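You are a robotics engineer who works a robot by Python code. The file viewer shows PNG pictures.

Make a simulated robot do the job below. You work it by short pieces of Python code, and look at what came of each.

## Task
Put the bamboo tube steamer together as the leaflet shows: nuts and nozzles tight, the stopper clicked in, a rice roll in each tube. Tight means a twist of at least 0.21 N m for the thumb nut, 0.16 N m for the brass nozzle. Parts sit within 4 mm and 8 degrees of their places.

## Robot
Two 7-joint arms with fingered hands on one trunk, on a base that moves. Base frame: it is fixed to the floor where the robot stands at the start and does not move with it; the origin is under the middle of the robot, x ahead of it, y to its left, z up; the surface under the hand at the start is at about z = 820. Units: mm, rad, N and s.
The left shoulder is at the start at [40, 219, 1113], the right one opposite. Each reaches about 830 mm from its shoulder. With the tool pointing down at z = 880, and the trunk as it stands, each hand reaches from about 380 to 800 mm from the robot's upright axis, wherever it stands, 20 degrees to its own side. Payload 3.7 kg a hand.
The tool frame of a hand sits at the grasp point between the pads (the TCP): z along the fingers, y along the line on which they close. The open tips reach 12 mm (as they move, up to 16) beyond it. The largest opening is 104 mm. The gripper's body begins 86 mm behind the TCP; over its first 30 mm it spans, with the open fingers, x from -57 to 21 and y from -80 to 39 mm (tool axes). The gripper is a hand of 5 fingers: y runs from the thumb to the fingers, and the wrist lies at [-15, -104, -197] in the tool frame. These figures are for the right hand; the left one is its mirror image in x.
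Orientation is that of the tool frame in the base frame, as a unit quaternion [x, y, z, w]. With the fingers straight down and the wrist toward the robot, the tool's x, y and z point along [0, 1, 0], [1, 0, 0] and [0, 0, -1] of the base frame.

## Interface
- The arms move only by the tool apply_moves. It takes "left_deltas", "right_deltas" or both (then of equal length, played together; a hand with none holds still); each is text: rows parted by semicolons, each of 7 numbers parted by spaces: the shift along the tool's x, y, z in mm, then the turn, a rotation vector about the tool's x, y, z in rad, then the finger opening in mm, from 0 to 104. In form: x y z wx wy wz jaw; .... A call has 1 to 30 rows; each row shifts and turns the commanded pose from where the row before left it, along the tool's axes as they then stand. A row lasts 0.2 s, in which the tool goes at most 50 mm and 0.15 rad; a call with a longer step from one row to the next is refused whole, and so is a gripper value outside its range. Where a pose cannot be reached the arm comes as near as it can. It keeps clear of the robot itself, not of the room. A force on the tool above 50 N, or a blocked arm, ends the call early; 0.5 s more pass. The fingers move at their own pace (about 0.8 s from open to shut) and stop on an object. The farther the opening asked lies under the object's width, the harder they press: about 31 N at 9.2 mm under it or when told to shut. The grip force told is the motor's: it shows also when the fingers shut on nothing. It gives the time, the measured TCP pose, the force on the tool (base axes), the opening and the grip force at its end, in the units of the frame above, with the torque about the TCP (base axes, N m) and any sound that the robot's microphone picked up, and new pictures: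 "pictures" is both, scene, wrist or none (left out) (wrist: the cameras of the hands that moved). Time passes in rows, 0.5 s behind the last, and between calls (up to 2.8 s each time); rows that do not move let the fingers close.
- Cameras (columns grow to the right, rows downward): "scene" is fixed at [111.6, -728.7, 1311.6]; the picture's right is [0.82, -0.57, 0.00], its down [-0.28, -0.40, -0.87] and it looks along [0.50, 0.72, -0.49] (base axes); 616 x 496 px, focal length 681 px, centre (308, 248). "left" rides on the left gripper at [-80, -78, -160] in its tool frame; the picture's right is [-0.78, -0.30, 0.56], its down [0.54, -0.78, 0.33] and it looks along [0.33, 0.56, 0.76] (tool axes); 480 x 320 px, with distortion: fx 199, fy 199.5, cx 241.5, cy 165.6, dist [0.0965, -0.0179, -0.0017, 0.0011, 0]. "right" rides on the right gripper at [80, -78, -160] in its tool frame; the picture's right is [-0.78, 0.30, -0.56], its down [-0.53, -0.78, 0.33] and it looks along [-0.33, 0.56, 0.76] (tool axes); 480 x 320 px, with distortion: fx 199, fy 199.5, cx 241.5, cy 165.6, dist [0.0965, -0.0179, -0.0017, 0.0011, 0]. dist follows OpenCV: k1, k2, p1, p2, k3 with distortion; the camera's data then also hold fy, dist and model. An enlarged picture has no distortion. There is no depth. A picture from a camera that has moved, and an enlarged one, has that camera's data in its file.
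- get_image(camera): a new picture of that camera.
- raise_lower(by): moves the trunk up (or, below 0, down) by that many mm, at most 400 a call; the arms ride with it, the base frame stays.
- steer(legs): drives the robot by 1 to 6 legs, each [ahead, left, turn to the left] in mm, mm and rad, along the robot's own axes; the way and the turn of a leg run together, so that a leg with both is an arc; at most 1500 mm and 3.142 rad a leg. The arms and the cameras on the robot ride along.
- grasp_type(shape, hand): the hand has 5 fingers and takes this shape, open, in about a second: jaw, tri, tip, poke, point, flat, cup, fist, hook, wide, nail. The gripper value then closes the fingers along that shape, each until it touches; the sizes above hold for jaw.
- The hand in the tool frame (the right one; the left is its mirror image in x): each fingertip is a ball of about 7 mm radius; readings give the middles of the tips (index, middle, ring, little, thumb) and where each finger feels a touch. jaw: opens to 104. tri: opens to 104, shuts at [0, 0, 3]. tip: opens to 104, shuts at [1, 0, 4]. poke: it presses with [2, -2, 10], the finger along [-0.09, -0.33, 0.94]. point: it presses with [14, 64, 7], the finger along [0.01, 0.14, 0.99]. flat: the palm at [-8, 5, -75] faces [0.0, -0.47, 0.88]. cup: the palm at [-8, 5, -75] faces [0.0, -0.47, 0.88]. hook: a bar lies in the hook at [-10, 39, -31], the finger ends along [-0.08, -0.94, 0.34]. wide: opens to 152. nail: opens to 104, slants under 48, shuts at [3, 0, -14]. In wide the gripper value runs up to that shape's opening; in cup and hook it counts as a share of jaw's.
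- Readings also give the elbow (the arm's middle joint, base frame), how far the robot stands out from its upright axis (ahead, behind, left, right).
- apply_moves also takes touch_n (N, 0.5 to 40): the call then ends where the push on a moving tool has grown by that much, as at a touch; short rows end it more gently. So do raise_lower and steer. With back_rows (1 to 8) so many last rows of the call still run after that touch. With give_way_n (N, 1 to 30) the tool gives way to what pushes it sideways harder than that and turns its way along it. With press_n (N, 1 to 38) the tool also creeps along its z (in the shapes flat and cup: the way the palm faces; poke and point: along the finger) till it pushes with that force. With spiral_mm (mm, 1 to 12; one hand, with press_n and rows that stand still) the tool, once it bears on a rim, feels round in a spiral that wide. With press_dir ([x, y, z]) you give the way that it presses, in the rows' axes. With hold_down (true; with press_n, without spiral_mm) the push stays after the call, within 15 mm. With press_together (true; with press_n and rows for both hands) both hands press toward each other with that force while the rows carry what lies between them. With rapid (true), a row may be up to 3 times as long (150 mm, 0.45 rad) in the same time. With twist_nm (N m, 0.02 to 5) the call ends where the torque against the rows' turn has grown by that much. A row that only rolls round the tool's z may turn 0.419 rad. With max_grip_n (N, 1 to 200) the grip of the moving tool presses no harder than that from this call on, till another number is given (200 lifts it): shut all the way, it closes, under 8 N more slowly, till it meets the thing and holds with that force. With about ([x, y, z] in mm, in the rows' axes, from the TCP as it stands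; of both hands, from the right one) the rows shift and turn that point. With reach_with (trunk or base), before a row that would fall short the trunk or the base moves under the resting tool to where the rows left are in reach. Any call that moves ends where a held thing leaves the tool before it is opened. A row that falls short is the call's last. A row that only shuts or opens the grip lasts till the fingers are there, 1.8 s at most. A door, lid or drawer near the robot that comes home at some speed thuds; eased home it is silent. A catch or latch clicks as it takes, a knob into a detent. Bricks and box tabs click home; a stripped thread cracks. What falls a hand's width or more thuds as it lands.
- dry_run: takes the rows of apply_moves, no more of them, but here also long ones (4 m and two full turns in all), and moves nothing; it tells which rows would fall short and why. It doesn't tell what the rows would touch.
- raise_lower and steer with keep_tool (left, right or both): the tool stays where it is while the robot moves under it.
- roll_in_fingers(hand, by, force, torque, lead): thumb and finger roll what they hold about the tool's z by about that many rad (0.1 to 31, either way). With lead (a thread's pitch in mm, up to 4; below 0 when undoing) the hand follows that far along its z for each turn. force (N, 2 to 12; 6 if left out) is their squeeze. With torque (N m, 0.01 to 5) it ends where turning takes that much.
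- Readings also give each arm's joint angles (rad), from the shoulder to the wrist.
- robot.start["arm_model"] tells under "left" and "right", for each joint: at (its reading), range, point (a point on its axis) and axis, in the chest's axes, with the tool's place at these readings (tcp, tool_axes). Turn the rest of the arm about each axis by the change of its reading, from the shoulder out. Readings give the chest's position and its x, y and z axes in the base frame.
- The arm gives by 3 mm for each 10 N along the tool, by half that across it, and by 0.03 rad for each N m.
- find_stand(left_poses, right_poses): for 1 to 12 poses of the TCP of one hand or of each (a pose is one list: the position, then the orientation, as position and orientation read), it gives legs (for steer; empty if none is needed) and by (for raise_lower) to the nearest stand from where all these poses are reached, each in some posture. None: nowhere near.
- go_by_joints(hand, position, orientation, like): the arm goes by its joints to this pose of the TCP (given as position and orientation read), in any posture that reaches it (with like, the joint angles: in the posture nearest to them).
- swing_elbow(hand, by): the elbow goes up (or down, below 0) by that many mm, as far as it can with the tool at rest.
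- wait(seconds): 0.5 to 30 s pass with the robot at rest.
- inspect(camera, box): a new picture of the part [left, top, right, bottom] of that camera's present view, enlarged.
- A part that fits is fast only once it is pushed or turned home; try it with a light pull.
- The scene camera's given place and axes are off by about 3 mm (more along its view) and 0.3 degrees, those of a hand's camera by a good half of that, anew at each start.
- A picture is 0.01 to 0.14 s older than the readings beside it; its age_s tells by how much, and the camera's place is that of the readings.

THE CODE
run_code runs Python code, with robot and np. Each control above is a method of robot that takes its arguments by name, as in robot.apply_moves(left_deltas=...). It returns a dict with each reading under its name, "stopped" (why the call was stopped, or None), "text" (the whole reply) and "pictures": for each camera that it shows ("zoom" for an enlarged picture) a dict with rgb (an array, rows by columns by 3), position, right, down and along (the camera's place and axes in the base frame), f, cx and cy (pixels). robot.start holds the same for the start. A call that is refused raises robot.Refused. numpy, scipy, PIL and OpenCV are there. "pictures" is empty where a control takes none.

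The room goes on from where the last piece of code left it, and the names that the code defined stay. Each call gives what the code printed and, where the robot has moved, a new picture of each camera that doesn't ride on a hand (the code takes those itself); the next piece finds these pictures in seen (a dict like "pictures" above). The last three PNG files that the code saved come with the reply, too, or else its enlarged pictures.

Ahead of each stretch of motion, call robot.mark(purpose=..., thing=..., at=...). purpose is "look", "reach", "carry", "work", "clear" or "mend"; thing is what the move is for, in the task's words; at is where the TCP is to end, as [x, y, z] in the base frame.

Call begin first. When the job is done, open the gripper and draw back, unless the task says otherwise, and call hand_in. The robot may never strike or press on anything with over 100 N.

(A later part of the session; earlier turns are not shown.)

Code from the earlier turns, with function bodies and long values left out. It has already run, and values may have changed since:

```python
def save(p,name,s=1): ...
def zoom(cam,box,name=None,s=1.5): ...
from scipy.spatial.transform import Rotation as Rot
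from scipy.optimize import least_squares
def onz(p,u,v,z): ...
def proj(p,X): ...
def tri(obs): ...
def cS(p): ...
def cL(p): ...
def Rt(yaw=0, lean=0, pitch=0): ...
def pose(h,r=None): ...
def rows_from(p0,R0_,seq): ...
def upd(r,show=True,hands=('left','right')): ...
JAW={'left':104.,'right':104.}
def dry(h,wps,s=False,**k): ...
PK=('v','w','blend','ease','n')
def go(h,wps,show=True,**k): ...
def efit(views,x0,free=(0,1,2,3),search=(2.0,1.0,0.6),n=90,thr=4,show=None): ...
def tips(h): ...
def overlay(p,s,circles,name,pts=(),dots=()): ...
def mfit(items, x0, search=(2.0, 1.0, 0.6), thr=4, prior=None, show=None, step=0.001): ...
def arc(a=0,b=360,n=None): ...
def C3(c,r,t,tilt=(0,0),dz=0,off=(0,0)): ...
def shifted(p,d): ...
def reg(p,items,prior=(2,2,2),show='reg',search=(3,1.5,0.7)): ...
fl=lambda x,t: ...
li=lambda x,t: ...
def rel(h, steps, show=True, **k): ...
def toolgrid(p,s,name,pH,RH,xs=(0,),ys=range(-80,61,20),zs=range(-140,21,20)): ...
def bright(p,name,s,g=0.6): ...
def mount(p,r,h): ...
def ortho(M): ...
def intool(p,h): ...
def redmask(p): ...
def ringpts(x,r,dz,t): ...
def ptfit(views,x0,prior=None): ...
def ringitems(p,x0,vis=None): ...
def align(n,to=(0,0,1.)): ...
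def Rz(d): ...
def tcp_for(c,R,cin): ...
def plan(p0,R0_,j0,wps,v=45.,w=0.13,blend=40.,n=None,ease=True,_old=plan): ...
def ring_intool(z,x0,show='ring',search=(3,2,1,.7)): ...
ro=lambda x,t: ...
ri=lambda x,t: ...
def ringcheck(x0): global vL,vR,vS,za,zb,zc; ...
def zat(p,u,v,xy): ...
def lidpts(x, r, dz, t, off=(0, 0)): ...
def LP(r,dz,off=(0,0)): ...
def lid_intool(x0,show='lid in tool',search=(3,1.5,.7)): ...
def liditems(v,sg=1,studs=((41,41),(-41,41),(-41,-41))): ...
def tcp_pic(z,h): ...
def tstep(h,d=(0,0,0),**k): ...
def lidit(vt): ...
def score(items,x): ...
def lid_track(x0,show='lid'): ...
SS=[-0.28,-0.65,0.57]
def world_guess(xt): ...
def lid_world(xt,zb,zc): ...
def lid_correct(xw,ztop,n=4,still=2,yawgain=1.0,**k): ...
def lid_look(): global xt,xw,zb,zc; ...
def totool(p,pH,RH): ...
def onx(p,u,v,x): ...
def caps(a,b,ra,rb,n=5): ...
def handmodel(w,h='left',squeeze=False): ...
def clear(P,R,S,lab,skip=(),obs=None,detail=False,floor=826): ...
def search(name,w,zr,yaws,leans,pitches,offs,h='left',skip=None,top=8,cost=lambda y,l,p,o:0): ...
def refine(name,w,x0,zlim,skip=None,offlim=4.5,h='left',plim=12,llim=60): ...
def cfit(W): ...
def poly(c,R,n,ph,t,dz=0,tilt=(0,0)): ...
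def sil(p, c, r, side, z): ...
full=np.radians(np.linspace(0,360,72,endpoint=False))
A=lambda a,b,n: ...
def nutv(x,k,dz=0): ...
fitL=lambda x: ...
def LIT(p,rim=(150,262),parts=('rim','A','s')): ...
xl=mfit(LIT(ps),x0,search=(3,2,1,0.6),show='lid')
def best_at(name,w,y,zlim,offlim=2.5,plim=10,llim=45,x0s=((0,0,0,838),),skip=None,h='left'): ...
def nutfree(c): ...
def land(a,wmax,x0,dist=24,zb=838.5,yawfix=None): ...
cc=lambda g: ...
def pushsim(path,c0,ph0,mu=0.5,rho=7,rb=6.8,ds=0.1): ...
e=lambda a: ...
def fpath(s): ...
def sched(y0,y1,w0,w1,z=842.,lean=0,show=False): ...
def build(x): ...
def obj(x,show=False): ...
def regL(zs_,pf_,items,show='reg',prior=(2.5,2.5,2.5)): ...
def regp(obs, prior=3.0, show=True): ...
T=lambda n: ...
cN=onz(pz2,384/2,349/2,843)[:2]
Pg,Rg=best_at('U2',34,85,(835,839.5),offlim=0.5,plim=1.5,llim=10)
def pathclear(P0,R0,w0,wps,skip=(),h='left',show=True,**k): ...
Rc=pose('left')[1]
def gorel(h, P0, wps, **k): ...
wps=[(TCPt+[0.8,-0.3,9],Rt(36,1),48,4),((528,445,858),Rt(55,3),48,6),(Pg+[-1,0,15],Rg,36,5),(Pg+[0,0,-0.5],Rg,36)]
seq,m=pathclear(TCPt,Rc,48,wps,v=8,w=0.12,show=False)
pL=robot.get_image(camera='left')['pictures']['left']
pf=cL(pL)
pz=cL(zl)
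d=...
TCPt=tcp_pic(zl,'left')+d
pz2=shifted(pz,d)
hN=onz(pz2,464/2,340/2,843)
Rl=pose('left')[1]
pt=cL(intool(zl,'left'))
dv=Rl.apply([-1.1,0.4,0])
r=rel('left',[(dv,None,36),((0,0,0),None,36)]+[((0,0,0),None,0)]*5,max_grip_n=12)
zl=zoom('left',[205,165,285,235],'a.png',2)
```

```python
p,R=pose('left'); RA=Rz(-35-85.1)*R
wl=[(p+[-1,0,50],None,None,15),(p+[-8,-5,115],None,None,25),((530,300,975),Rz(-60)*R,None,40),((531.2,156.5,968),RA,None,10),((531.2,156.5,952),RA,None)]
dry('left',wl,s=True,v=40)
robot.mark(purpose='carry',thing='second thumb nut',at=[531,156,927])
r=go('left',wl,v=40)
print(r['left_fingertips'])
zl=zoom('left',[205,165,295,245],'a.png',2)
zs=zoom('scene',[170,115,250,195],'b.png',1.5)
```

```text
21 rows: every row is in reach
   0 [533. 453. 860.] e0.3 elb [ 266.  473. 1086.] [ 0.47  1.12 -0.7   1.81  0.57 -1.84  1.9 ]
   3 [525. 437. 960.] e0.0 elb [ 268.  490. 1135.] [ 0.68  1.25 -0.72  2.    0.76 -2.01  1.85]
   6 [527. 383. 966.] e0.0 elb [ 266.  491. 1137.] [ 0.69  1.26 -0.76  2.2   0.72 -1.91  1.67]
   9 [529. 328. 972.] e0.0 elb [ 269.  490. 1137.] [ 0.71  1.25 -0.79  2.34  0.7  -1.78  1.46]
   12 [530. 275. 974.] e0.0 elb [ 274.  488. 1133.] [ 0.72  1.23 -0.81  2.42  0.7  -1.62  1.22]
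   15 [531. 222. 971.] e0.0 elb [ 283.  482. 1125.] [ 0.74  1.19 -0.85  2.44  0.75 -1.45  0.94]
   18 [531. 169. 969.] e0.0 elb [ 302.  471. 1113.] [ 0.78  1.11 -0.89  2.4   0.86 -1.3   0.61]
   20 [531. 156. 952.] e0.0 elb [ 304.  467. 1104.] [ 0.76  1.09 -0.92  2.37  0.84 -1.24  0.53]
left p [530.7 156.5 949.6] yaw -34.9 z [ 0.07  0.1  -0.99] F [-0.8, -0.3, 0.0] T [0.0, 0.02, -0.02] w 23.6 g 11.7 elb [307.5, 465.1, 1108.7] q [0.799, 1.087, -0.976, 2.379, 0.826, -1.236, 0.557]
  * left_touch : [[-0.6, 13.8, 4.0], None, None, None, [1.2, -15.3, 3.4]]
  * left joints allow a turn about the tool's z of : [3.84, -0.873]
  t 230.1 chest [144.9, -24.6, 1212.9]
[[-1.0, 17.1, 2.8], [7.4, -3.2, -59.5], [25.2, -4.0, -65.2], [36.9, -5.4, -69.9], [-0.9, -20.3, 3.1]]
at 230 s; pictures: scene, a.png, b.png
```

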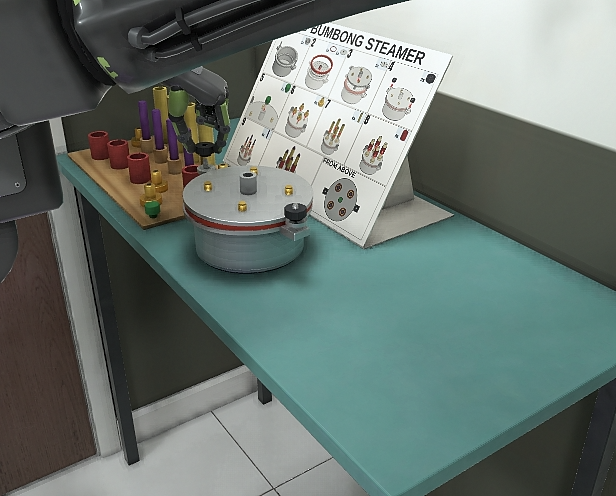

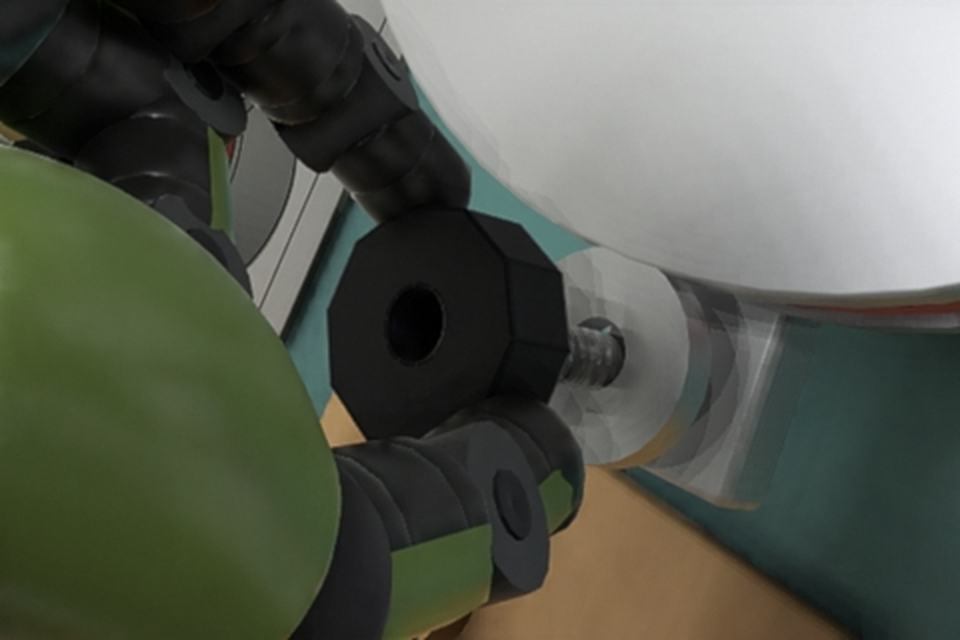

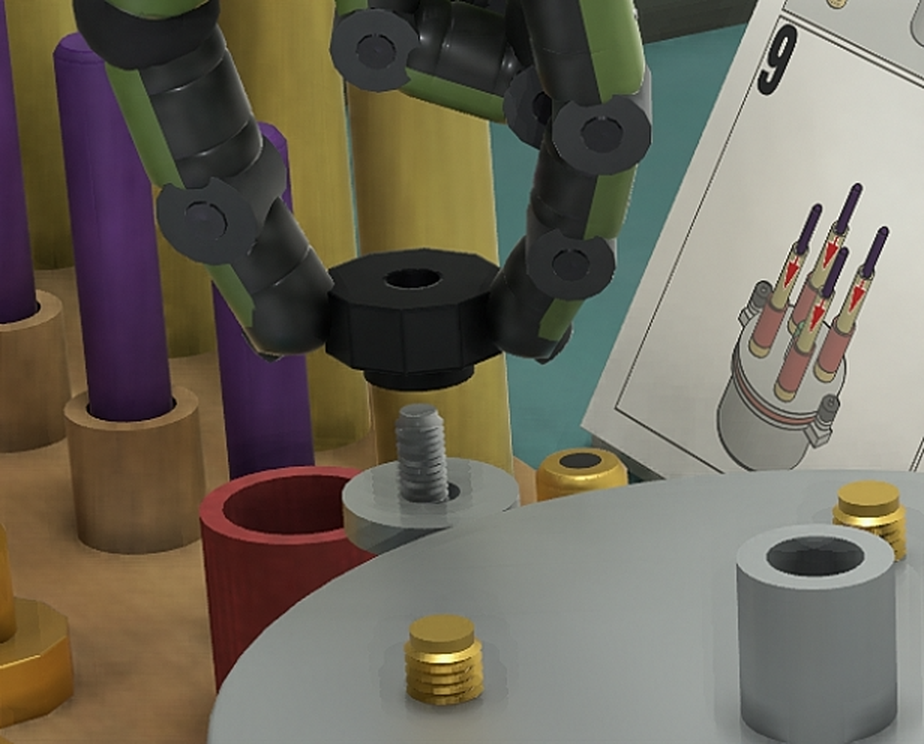

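```python
pl=cL(zl); ps=shifted(cS(zs),SS)
stA=onz(ps,419/1.5,410/1.5,928); print('stud top',stA)
earA=efit([(ps,(-30,240))],[532.8,157.8,913,14.4],free=(0,1,3),show='ear')
pl2=reg(pl,[(lambda x,t:C3(earA,14.44,t,(2,0)),A(110,215,40)),(lambda x,t:C3(earA,14.44,t,(2,0)),A(290,330,15)),(lambda x,t:lidpts(xl,92.6,0,t),A(65,125,40))],prior=(1.5,1.5,1))
def fitpoly(pl2,Vl,ps,Vs,hl,hs,n=10,R0=14.75):
    Xh,e_=tri([(pl2,*hl),(ps,*hs)]); print('hole',Xh,e_)
    W=np.array([onz(pl2,u,v,Xh[2]) for u,v in Vl]); an=np.degrees(np.arctan2(W[:,1]-Xh[1],W[:,0]-Xh[0])); st=360/n
    ph=np.degrees(np.angle(np.exp(1j*np.radians(an)*n).sum()))/n
    vv=lambda x,k,dz=0:C3(x[:3],x[6],np.radians(x[5]+st*np.array(k)),x[3:5],dz)
    x0=np.r_[Xh,0,0,ph,R0]
    kl=[np.linalg.norm(proj(pl2,vv(x0,range(n)))-v,axis=1).argmin() for v in Vl]; ks=[np.linalg.norm(proj(ps,vv(x0,range(n)))-v,axis=1).argmin() for v in Vs]
    sl=np.linalg.norm(Xh-pl2['position'])/pl2['f']; ss=np.linalg.norm(Xh-ps['position'])/ps['f']
    s=least_squares(lambda x:np.r_[(proj(pl2,vv(x,kl))-Vl).ravel()*sl,(proj(ps,vv(x,ks))-Vs).ravel()*ss,2*(proj(pl2,x[:3])[0]-hl)*sl,2*(proj(ps,x[:3])[0]-hs)*ss,x[6]-R0],x0,loss='soft_l1',f_scale=0.2)
    print('fit',s.x,np.abs(s.fun).max().round(2)); return s.x,vv
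xn,vv=fitpoly(pl2,np.array([(357,240),(467,210),(509,260),(513,340),(368,440),(331,390),(328,312)])/2,ps,np.array([(329,270),(365,254),(420,248),(473,252),(500,270),(458,305),(402,308),(352,302)])/1.5,np.array((416,323))/2,np.array((412,278))/1.5)
bot=C3(xn[:3],0,np.array([0.]),xn[3:5],-16)[0]; print('bottom',bot)
overlay(pl2,2,[earA,(*stA[:2],913,3.9),(*stA[:2],920,3.9)],'a.png',dots=[vv(xn,range(10)),vv(xn,range(10),-10.8)])
overlay(ps,1.5,[(*stA[:2],928,2.8),(*stA[:2],913,3.9),(*bot,8.7)],'b.png',dots=[vv(xn,range(10)),vv(xn,range(10),-10.8)])
```

```text
stud top [531.54 157.25 928.  ]
ear [532.95 158.47 913.    14.5 ] n [62] med 0.12 in 0.94
reg [ 1.91  0.57 -2.13] [(38, 0.04), (15, 0.07), (35, 0.14)]
hole [533.   159.07 949.91] [0.06 0.06]
fit [533.01 159.23 949.8    0.11   1.06 -15.35  14.71] 0.61
bottom [532.71 159.26 933.8 ]
at 230 s; pictures: a.png, b.png
```

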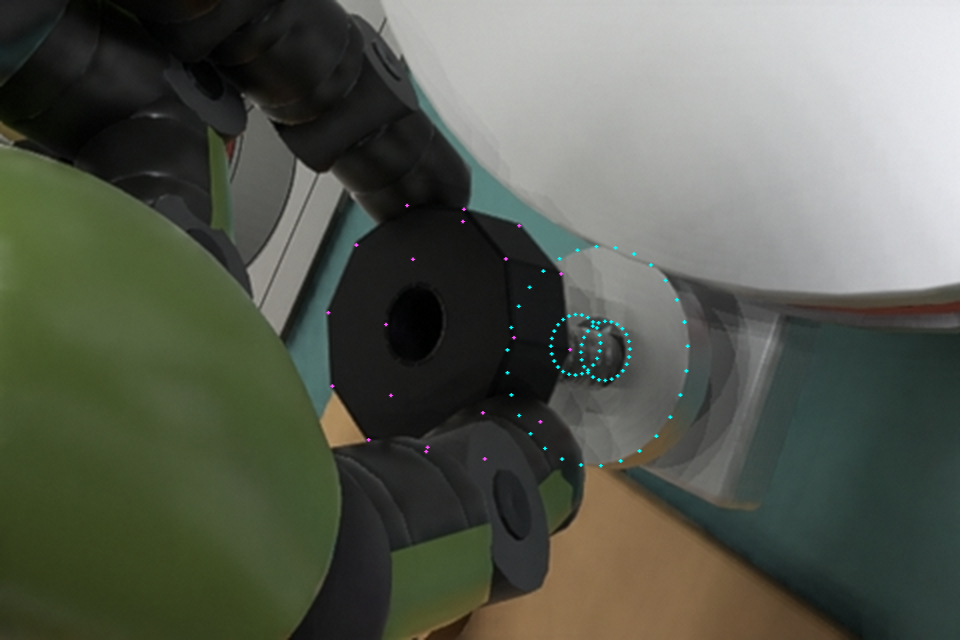

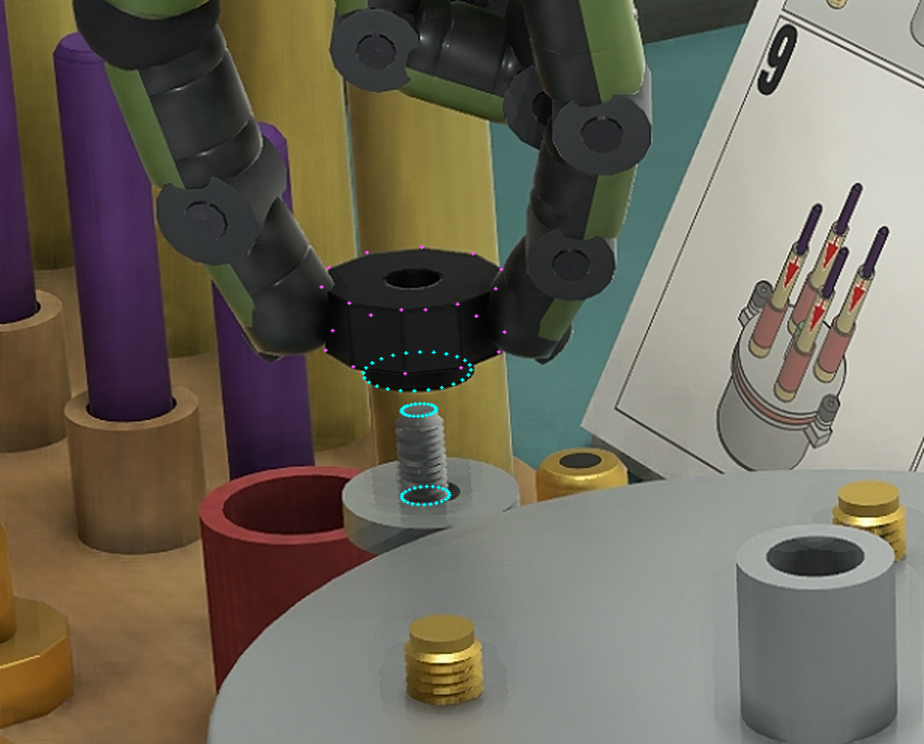

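```python
r=rel('left',[((-0.9,-1.3,-2),),((0,0,-2),)]+[((0,0,-1.5),)]*14,touch_n=2.5)
zs=zoom('scene',[170,125,250,205],'b.png',1.5)
zl=zoom('left',[205,165,295,245],'a.png',2)
```

```text
STOPPED: stopped in row 16 (left hand): the force on the tool changed by as much as was asked; the commanded pose now lies on the row's line, as far along as the tool got
left p [530.  153.5 926.9] yaw -34.9 z [ 0.07  0.1  -0.99] F [-2.1, 0.9, 0.9] T [-0.01, -0.03, -0.03] w 21.8 g 11.8 elb [300.7, 463.2, 1099.7] q [0.742, 1.075, -1.005, 2.36, 0.745, -1.194, 0.564]
  * left_touch : [[-0.3, 11.8, 3.4], None, None, None, [-0.4, -14.9, 3.0]]
  * left joints allow a turn about the tool's z of : [3.84, -1.047]
  * stopped in row 16 (left hand) : the force on the tool changed by as much as was asked; the commanded pose now lies on the row's line, as far along as the tool got
  t 234.1 chest [144.5, -24.4, 1212.9]
at 235 s; pictures: scene, b.png, a.png
```

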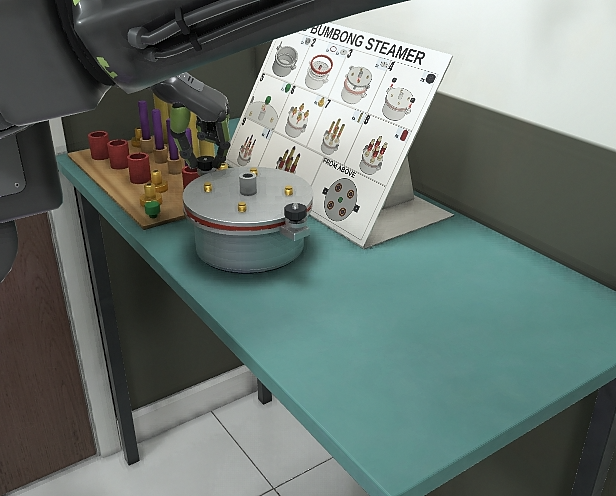

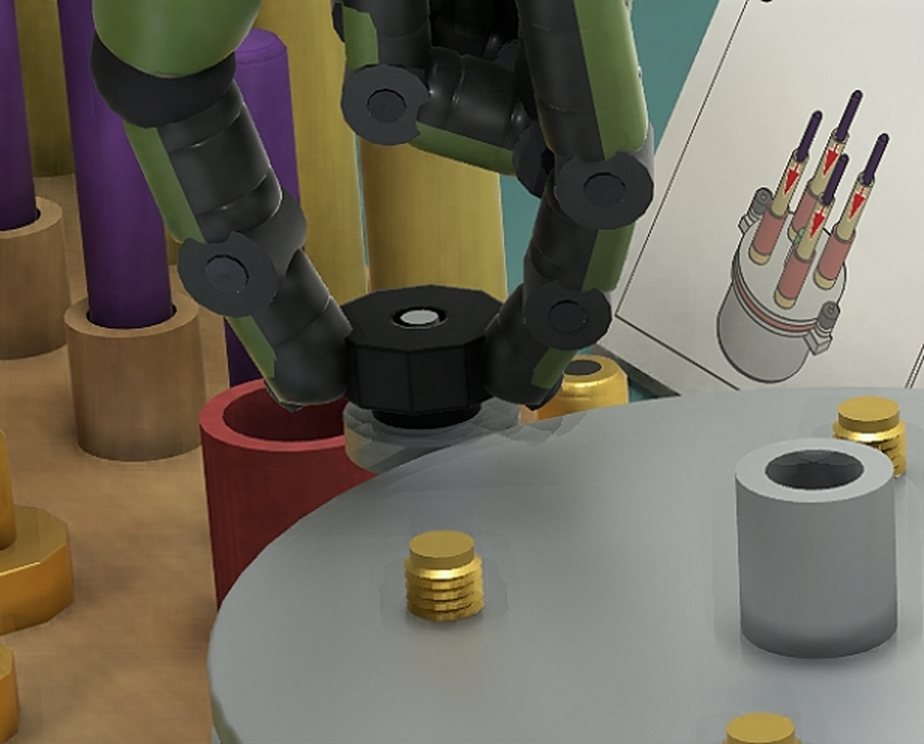

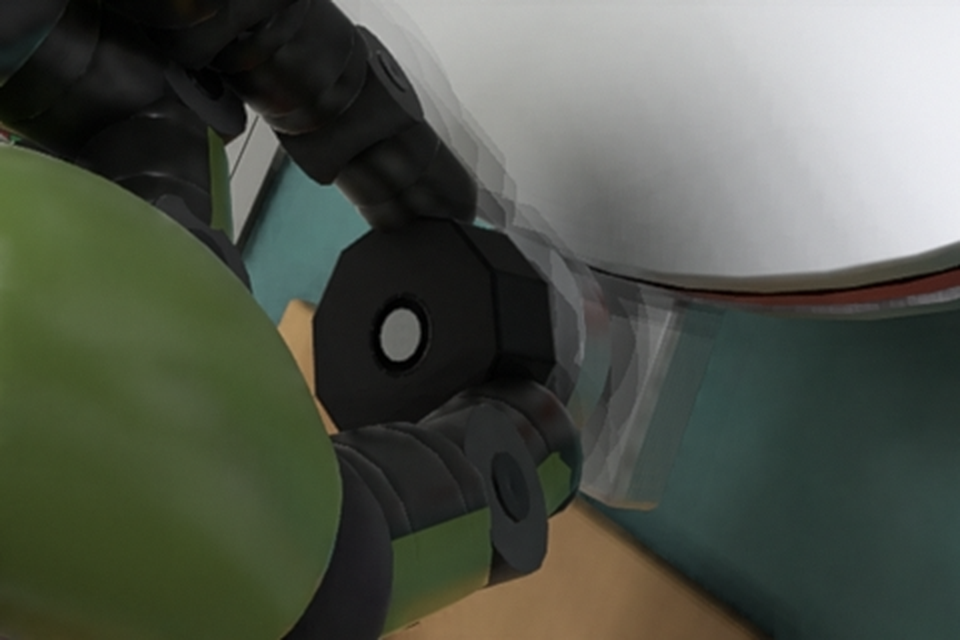

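```python
fd=np.array([-0.09,-0.33,0.94]); fd/=np.linalg.norm(fd); tipc=np.array([2,-2,10.])
def pokeR(yaw,tilt=(0,0),f=1.0):
    R=Rt(yaw); A_=align(R.apply(fd),(0,0,-1.)); A_=Rot.from_rotvec(A_.as_rotvec()*f)
    return Rot.from_rotvec(np.radians([tilt[0],tilt[1],0]))*A_*R
for yaw,tl,f in ((20,(0,0),1),(20,(6,0),0.7),(10,(8,0),0.7)):
    Rp=pokeR(yaw,tl,f); Pp=np.array([551,3,907.5])-Rp.apply(tipc)
    print(yaw,tl,f,Pp,'wrist',Pp+Rp.apply([-15,-104,-197]),'cam',Pp+Rp.apply([80,-78,-160]))
    wr=[((570,-50,1050),Rp,None,40),(Pp+[0,0,45],Rp,None,15),(Pp,Rp,None)]
    dry('right',wr,s=True)
```

```text
20 (0, 0) 1 [550.7   -0.22 917.38] wrist [ 408.23  -85.14 1066.84] cam [ 408.04   18.59 1049.2 ]
11 rows: right hand would fall short: row 10 (row 10: joint 3, 5 at its end (1 is at the shoulder); short by 11.0 mm and 0.017 rad; another posture of the arm reaches the last pose; with reach_with the robot looks for a place from which the rows are in reach)
   0 [ 600. -144. 1254.] e0.0 elb [ 430. -429. 1293.] [ 1.85  0.67 -1.1   1.85 -1.71  1.71 -2.25]
   3 [ 584.  -95. 1147.] e0.1 elb [ 434. -440. 1231.] [ 1.62  0.72 -1.21  2.22 -2.05  1.49 -1.97]
   6 [ 566.  -40. 1033.] e0.0 elb [ 444. -416. 1151.] [ 1.33  0.63 -1.45  2.36 -2.67  1.41 -1.73]
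   9 [551.  -0. 932.] e4.4 elb [ 464. -188. 1351.] [ 2.08 -0.15 -2.57  2.22 -2.86  1.14 -0.38]
   10 [551.  -0. 917.] e6.8 elb [ 471. -188. 1335.] [ 2.02 -0.15 -2.57  2.2  -2.86  1.16 -0.4 ]
20 (6, 0) 0.7 [551.55  -0.65 917.21] wrist [ 422.58  -92.96 1074.35] cam [ 420.61   11.43 1061.41]
11 rows: right hand would fall short: row 10, 11 (row 10: joint 5 at its end (1 is at the shoulder); short by 7.0 mm and 0.0 rad; another posture of the arm reaches the last pose; with reach_with the robot looks for a place from which the rows are in reach)
   0 [ 600. -144. 1254.] e0.0 elb [ 430. -429. 1293.] [ 1.85  0.67 -1.1   1.85 -1.7   1.71 -2.25]
   3 [ 584.  -95. 1147.] e0.0 elb [ 433. -442. 1229.] [ 1.61  0.72 -1.19  2.19 -2.    1.48 -1.98]
   6 [ 566.  -40. 1033.] e0.0 elb [ 439. -423. 1150.] [ 1.32  0.65 -1.4   2.33 -2.56  1.35 -1.74]
   9 [552.  -1. 931.] e1.9 elb [ 486. -338. 1237.] [ 1.69  0.35 -2.17  2.21 -2.86  1.16 -1.03]
   10 [552.  -1. 917.] e44.2 elb [ 475. -371. 1207.] [ 1.87  0.24 -2.41  2.19 -2.86  1.09 -0.79]
10 (8, 0) 0.7 [551.09  -1.04 917.07] wrist [ 410.98  -75.47 1074.17] cam [ 426.84   28.11 1064.71]
11 rows: every row is in reach
   0 [ 600. -144. 1254.] e0.0 elb [ 431. -429. 1293.] [ 1.85  0.67 -1.1   1.85 -1.71  1.72 -2.23]
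   3 [ 584.  -95. 1147.] e0.0 elb [ 437. -436. 1235.] [ 1.63  0.7  -1.21  2.2  -2.03  1.54 -1.86]
   6 [ 566.  -41. 1033.] e0.0 elb [ 453. -405. 1158.] [ 1.36  0.59 -1.45  2.34 -2.6   1.5  -1.53]
   9 [551.  -1. 931.] e0.0 elb [ 480. -349. 1168.] [ 1.45  0.39 -1.94  2.21 -2.86  1.4  -1.13]
   10 [551.  -1. 917.] e0.1 elb [ 490. -328. 1202.] [ 1.57  0.31 -2.11  2.19 -2.86  1.35 -0.95]
at 235 s; pictures: scene
```

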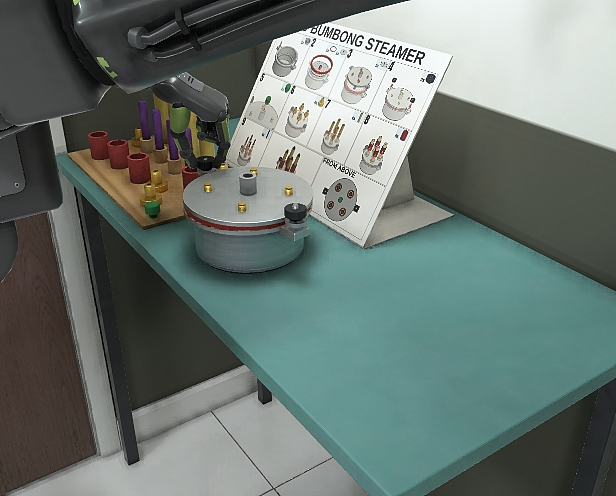

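```python
Rp=Rt(8); Pp=np.array([553.5,-4,918.])
wr=[((570,-40,1050),Rp,None,40),(Pp+[0,0,50],Rp,None,15),(Pp,Rp,None)]
dry('right',wr,s=True)
pl_,Rl=pose('left'); print('left cam',pl_+Rl.apply([-80,-78,-160]),pl_+Rt(-35).apply([-80,-78,-160]),'right cam',Pp+Rp.apply([80,-78,-160]))
```

```text
11 rows: every row is in reach
   0 [ 600. -144. 1254.] e0.0 elb [ 433. -424. 1296.] [ 1.86  0.65 -1.11  1.83 -1.7   1.74 -2.24]
   3 [ 585.  -91. 1150.] e0.0 elb [ 455. -404. 1257.] [ 1.71  0.58 -1.25  2.05 -1.9   1.67 -1.93]
   6 [ 567.  -35. 1037.] e0.0 elb [ 481. -356. 1204.] [ 1.53  0.41 -1.46  2.11 -2.2   1.64 -1.65]
   9 [554.  -4. 932.] e0.0 elb [ 483. -325. 1145.] [ 1.35  0.31 -1.66  2.04 -2.47  1.56 -1.52]
   10 [554.  -4. 918.] e0.0 elb [ 482. -325. 1138.] [ 1.33  0.31 -1.68  2.03 -2.5   1.54 -1.51]
left cam [ 409.99  117.29 1076.47] [ 420.22  132.71 1086.9 ] right cam [ 465.13   64.37 1078.  ]
at 235 s; pictures: scene
```

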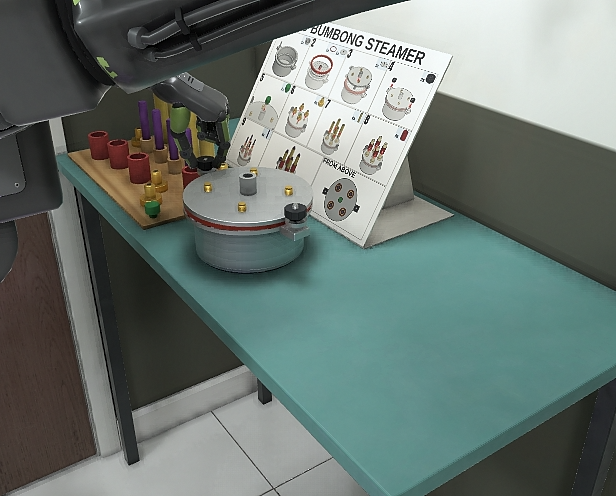

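```python
Rp=Rt(12,5); Pp=np.array([554.5,-3,924.])
wr=[((570,-40,1050),Rp,None,40),(Pp+[0,0,45],Rp,None,15),(Pp,Rp,None)]
rr=dry('right',wr)
robot.mark(purpose='reach',thing='lid (to hold the pot still)',at=[554,-3,918])
r=go('right',wr)
zr=zoom('right',[100,100,330,320],'a.png',2)
zs=zoom('scene',[170,125,330,265],'b.png',1.6)
```

```text
11 rows: every row is in reach
right p [553.6  -2.6 924.5] yaw 11.9 z [-0.02  0.08 -1.  ] F [0.8, -0.3, -0.5] T [0.01, -0.01, -0.02] w 41.3 g 0.1 elb [469.2, -350.8, 1127.8] q [1.283, 0.401, -1.609, 2.073, -2.519, 1.438, -1.6]
  * left_touch : [[0.1, 11.7, 4.1], None, None, None, [-0.5, -15.5, 3.4]]
  * right joints allow a turn about the tool's z of : [5.061, -1.047]
  t 238.5 chest [145.0, -22.8, 1213.5]
at 239 s; pictures: scene, a.png, b.png
```

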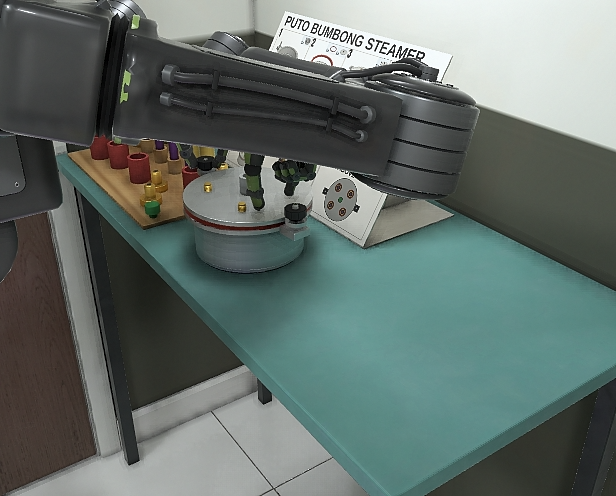

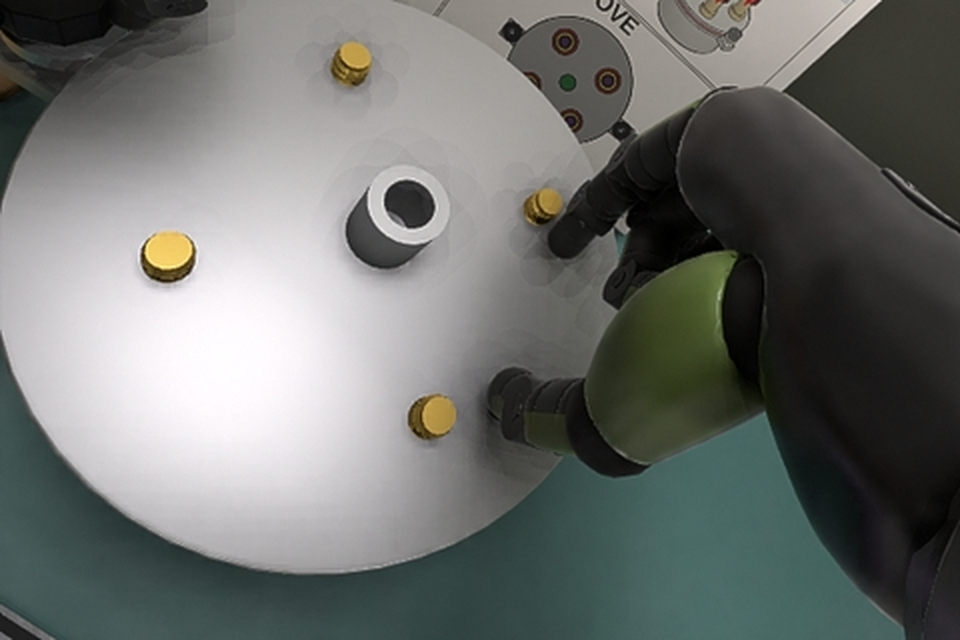

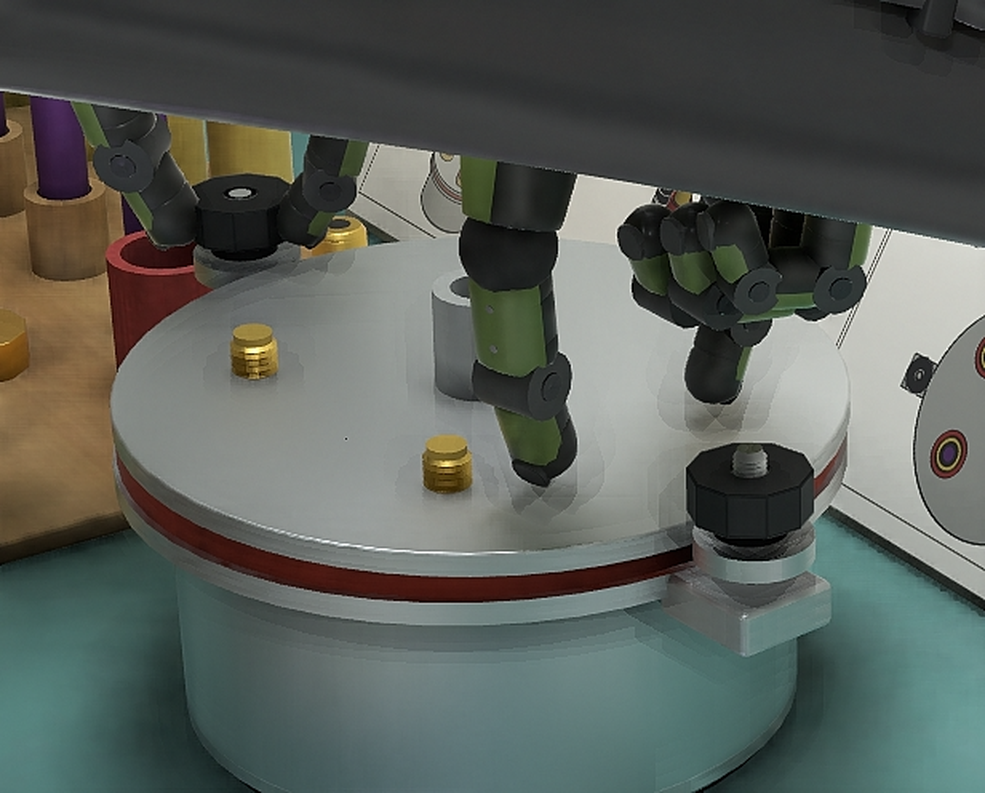

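```python
pr_,Rr=pose('right'); pdv=[float(v) for v in Rr.inv().apply([0,0,-1.])]
robot.mark(purpose='work',thing='lid (hold it down while the thumb nut is tightened)',at=[554,-3,916])
r=rel('right',[((0,0,-3),)]+[((0,0,0),)]*9,press_n=24,press_dir=pdv,hold_down=True)
print(r['right_fingertips']); upd(r,hands=('left',))
zs=zoom('scene',[170,125,330,265],'b.png',1.6)
zl=zoom('left',[205,165,295,245],'a.png',2)
```

```text
right p [552.7  -1.3 919.1] yaw 12.1 z [-0.02  0.09 -1.  ] F [-4.1, -1.5, 23.6] T [-0.11, 0.4, 0.03] w 37.6 g 0.9 elb [468.5, -351.1, 1125.3] q [1.271, 0.398, -1.616, 2.059, -2.525, 1.419, -1.602]
  * left_mean force : [-0.04, -0.38, -0.4]
  * left_touch : [[1.2, 13.9, 3.7], None, None, None, [0.1, -13.8, 3.2]]
  * right_mean force : [-2.33, -1.55, 22.27]
  * right_still pressing with : 24
  * right_touch : [[3.8, 21.3, 10.6], None, None, None, [-3.5, -30.5, 11.1]]
  * right joints allow a turn about the tool's z of : [5.061, -1.047]
  t 241.0 chest [140.9, -25.5, 1213.8]
[[0.7, 19.8, 3.1], [-8.1, -3.1, -53.2], [-24.9, -5.9, -59.5], [-36.5, -7.0, -66.4], [-1.3, -28.0, 2.3]]
left p [527.5 153.8 927.5] yaw -34.9 z [ 0.07  0.1  -0.99] F [-0.1, -0.4, -0.6] T [-0.04, 0.0, -0.02] w 20.6 g 11.9 elb [305.5, 464.8, 1099.4] q [0.744, 1.073, -1.005, 2.354, 0.745, -1.19, 0.562]
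  * left_mean force : [-0.04, -0.38, -0.4]
  * left_touch : [[1.2, 13.9, 3.7], None, None, None, [0.1, -13.8, 3.2]]
  * right_mean force : [-2.33, -1.55, 22.27]
  * right_still pressing with : 24
  * right_touch : [[3.8, 21.3, 10.6], None, None, None, [-3.5, -30.5, 11.1]]
  * right joints allow a turn about the tool's z of : [5.061, -1.047]
  t 241.0 chest [140.9, -25.5, 1213.8]
at 241 s; pictures: scene, b.png, a.png
```

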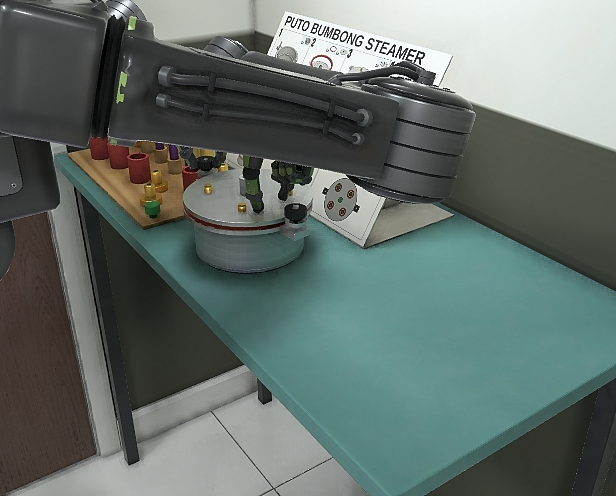

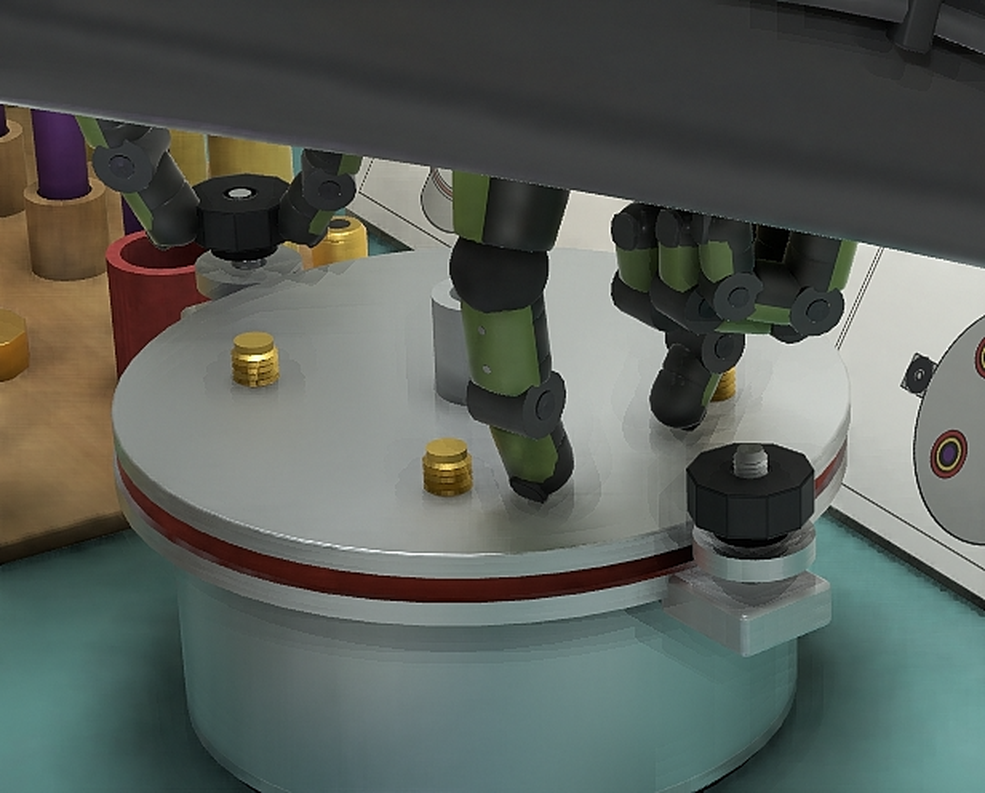

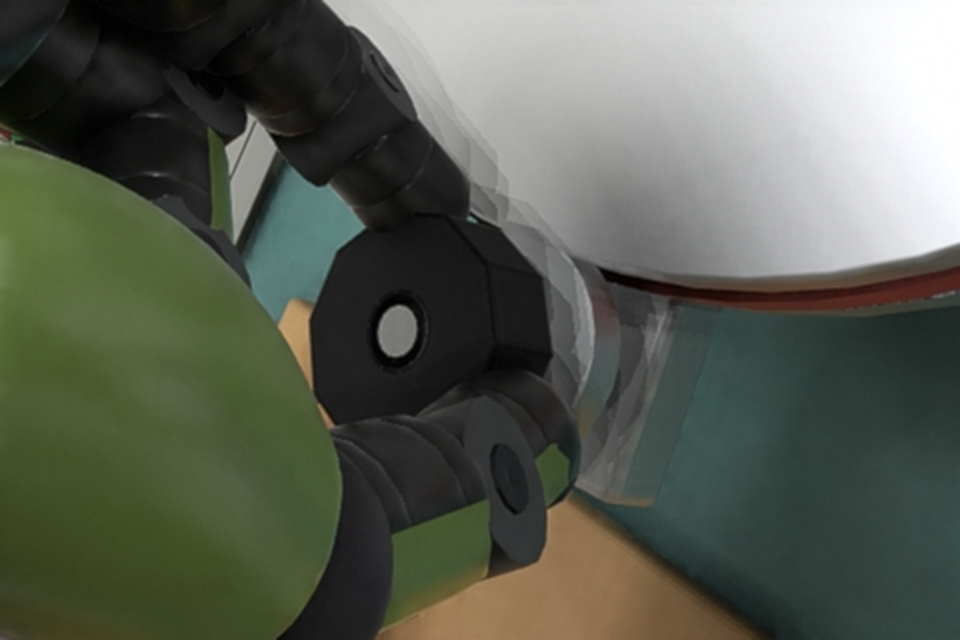

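```python
pt=cL(intool(zl,'left'))
Ph=pl2['position']-Rl.apply(cL(intool(zl,'left'))['position']); print('hover TCP',Ph,'nut top in tool',Rl.inv().apply(xn[:3]-Ph))
for z in (-2.5,-1.5,-0.5): print(onz(pt,397/2,331/2,z))
ps=shifted(cS(zs),SS)
xl2=mfit([(ps,lambda x,t:lidpts(x,92.6,0,t),A(110,262,80)),(ps,lambda x,t:lidpts(x,14.44,0,t,(0,105.8)),A(120,200,15))]+[(ps,lambda x,t,o=o:lidpts(x,4.6,11.3,t,o),full[::3]) for o in((-41,41),(-41,-41))],np.r_[xl[:2],907.5,1,0,xl[5]],search=(2,1,0.6),prior=(1,1,3,2,1,1),show='lid')
for o in((0,105.8),(0,-105.8)): print(lidpts(xl2,0,0,np.array([0.]),o))
```

```text
hover TCP [533.72 157.68 948.4 ] nut top in tool [ 1.03 -1.47 -1.28]
[ 3.33 -1.4  -2.5 ]
[ 3.87 -0.91 -1.5 ]
[ 4.42 -0.42 -0.5 ]
lid [545.55  53.71 906.3    0.46  -0.31   6.63] [(75, 0.07), (13, 0.05), (24, 0.16), (24, 0.15)]
[[533.34 158.8  907.07]]
[[557.77 -51.38 905.53]]
at 241 s; pictures: none, as the robot has not moved
```

```python
p,R=pose('left'); Rn=Rt(-35)
dv=R.apply([3.3,-0.9,4.0])-Rn.apply([0.4,0.0,2.2]); w_=(Rn*R.inv()).as_rotvec(); print(dv,w_)
robot.mark(purpose='work',thing='second thumb nut',at=[531,156,920])
r=rel('left',[((0,0,0),None,33),(dv/2,w_/2,33),(dv/2,w_/2,33)])
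zl=zoom('left',[205,165,295,245],'a.png',2)
zs=zoom('scene',[170,135,250,215],'b.png',1.5)
```

```text
[ 1.17  3.26 -1.39] [-0.1   0.07 -0.  ]
left p [529.7 158.8 924.8] yaw -35.1 z [ 0. -0. -1.] F [-0.3, 0.2, 0.0] T [0.0, 0.01, -0.02] w 34.3 g 0.0 elb [294.0, 474.7, 1107.2] q [0.726, 1.131, -0.974, 2.29, 0.908, -1.054, 0.497]
  * right_still pressing with : 24
  * right_touch : [[3.9, 24.1, 12.1], None, None, None, [-3.8, -31.3, 11.3]]
  * left joints allow a turn about the tool's z of : [3.665, -2.094]
  t 243.3 chest [141.0, -25.5, 1213.9]
at 243 s; pictures: scene, a.png, b.png
```

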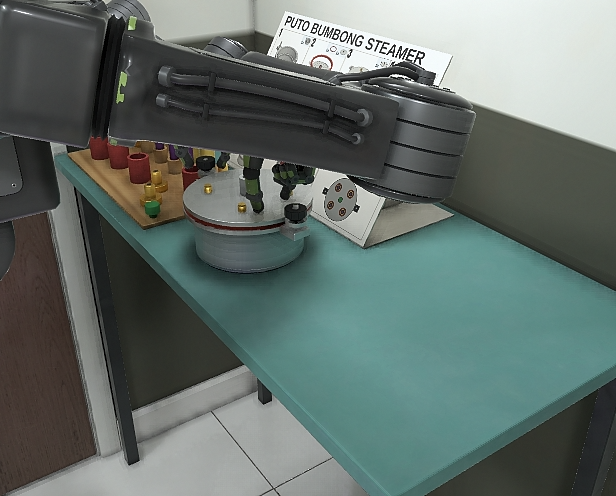

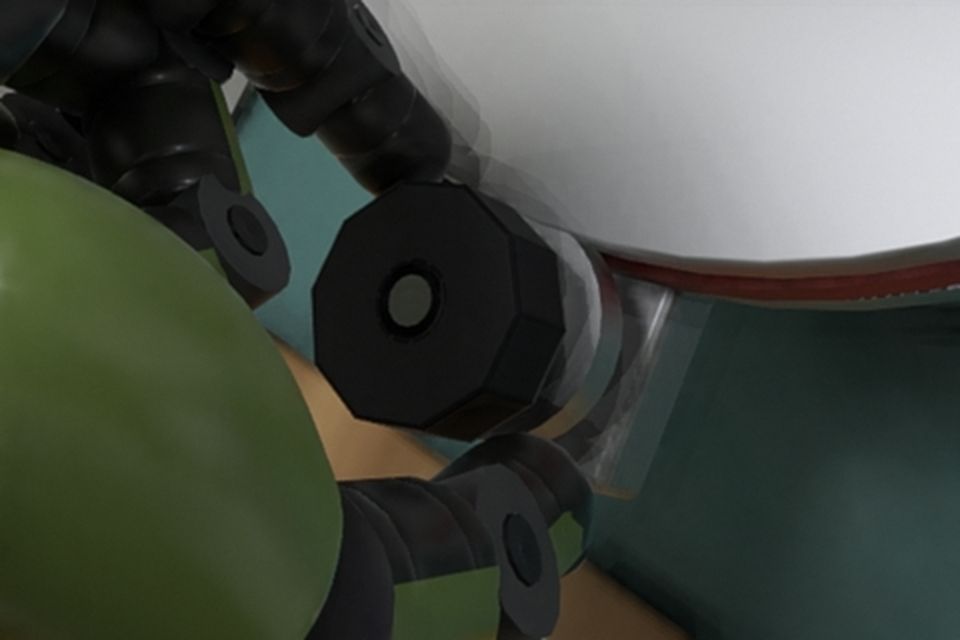

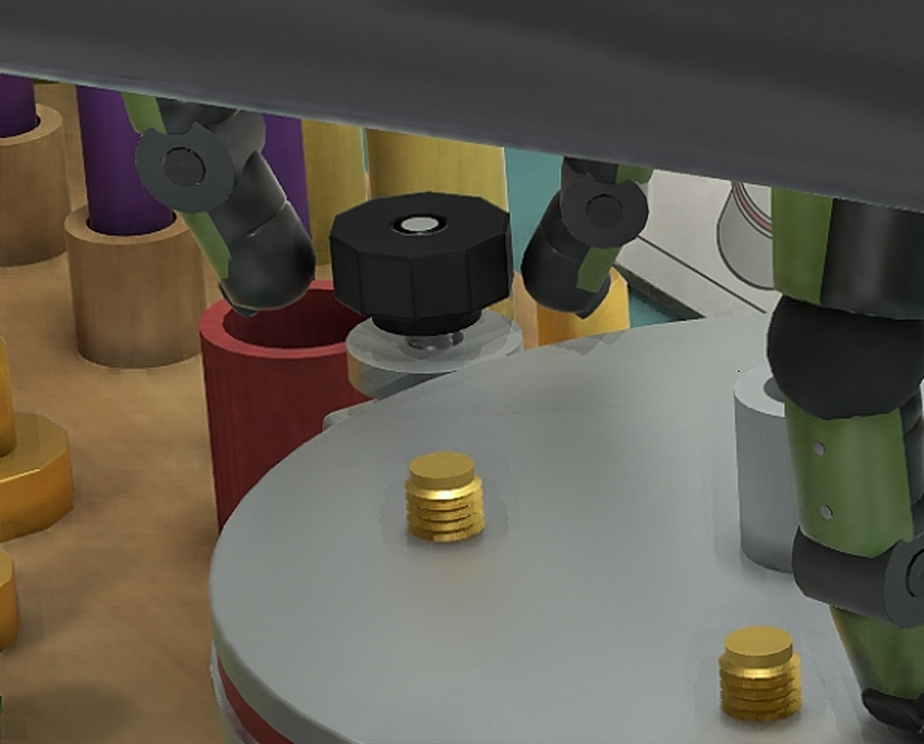

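```python
r=robot.roll_in_fingers(hand='left',by=17,force=6,torque=0.3,lead=1.75); upd(r,hands=('left',)); print(r['text'][-120:]); print(r['left_fingertips'])
zl=zoom('left',[205,165,295,245],'a.png',2)
zs=zoom('scene',[170,135,250,215],'b.png',1.5)
```

```text
left p [530.9 158.  919.7] yaw -35.2 z [-0. -0. -1.] F [0.3, -0.5, 0.7] T [0.06, 0.02, -0.01] w 34.5 g 0.1 elb [287.5, 474.1, 1108.9] q [0.719, 1.126, -0.979, 2.281, 0.899, -1.049, 0.494]
  * left_mean force : [-0.47, -0.29, 0.18]
  * right_mean force : [-3.05, -1.9, 23.59]
  * right_still pressing with : 24
  * right_touch : [[3.7, 30.6, 12.3], None, None, None, [-1.0, -30.4, 11.8]]
  * fingers rolled : 16.947
  * strokes : 25
  t 295.2 chest [141.6, -24.4, 1213.9]

chest axes: [[1.0, -0.0014, 0.0002], [0.0014, 1.0, -0.0007], [-0.0002, 0.0007, 1.0]]
fingers rolled: 16.947
strokes: 25
[[-2.8, 23.8, 4.2], [8.4, -3.0, -51.1], [24.2, -5.9, -58.5], [37.0, -7.5, -65.4], [2.8, -25.1, 2.7]]
at 296 s; pictures: scene, a.png, b.png
```

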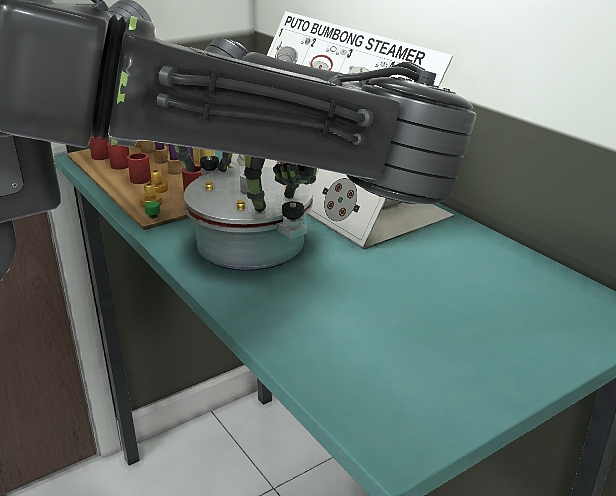

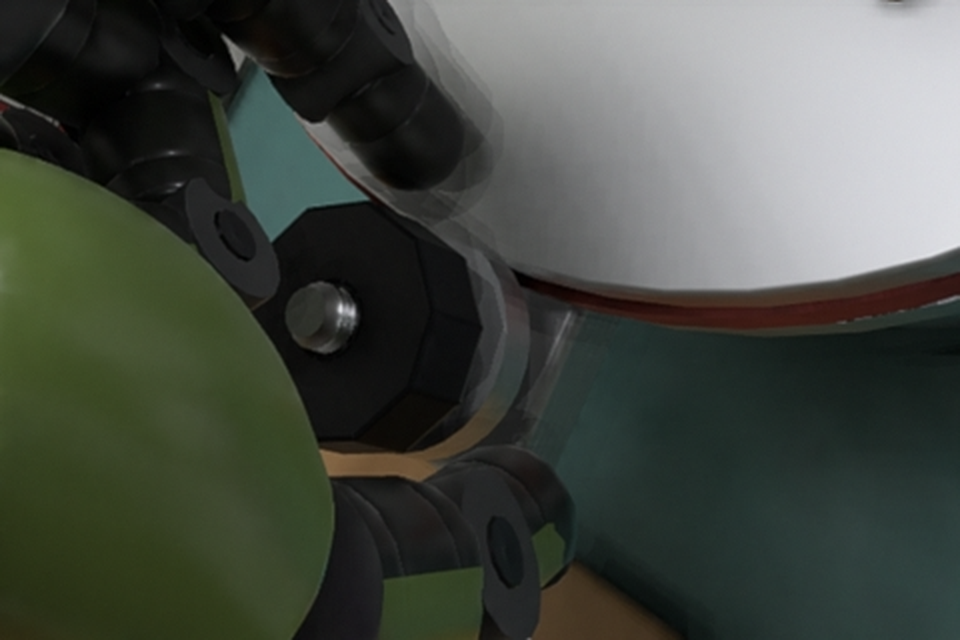

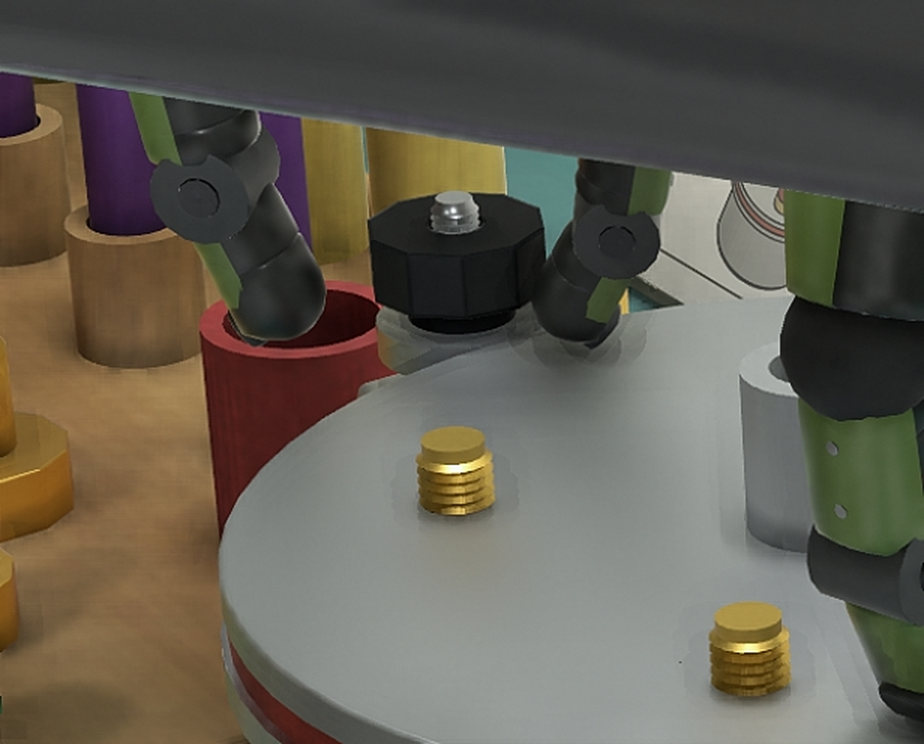

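```python
zs2=zoom('scene',[170,125,330,265],'b.png',1.6); ps=shifted(cS(zs),SS); ps2=shifted(cS(zs2),SS)
stA=onz(ps,453/1.5,198/1.5,928); print('A',stA,'nut top',zat(ps,455/1.5,224/1.5,stA[:2]))
print(r['right_fingertips'],r['right_position'],r['right_ft_force'],r['right_wrist_torque'])
zr=zoom('right',[100,100,330,320],'a.png',2)
```

```text
A [541.45 164.47 928.  ] nut top [541.47 164.46 923.43]
[[1.5, 27.5, 4.2], [-8.8, -3.5, -49.4], [-25.0, -6.9, -56.7], [-37.2, -7.8, -63.0], [-0.1, -28.2, 1.5]] [554.1, -2.1, 917.3] [2.2, 1.4, 12.6] [-0.38, 0.3, 0.06]
at 296 s; pictures: b.png, a.png
```

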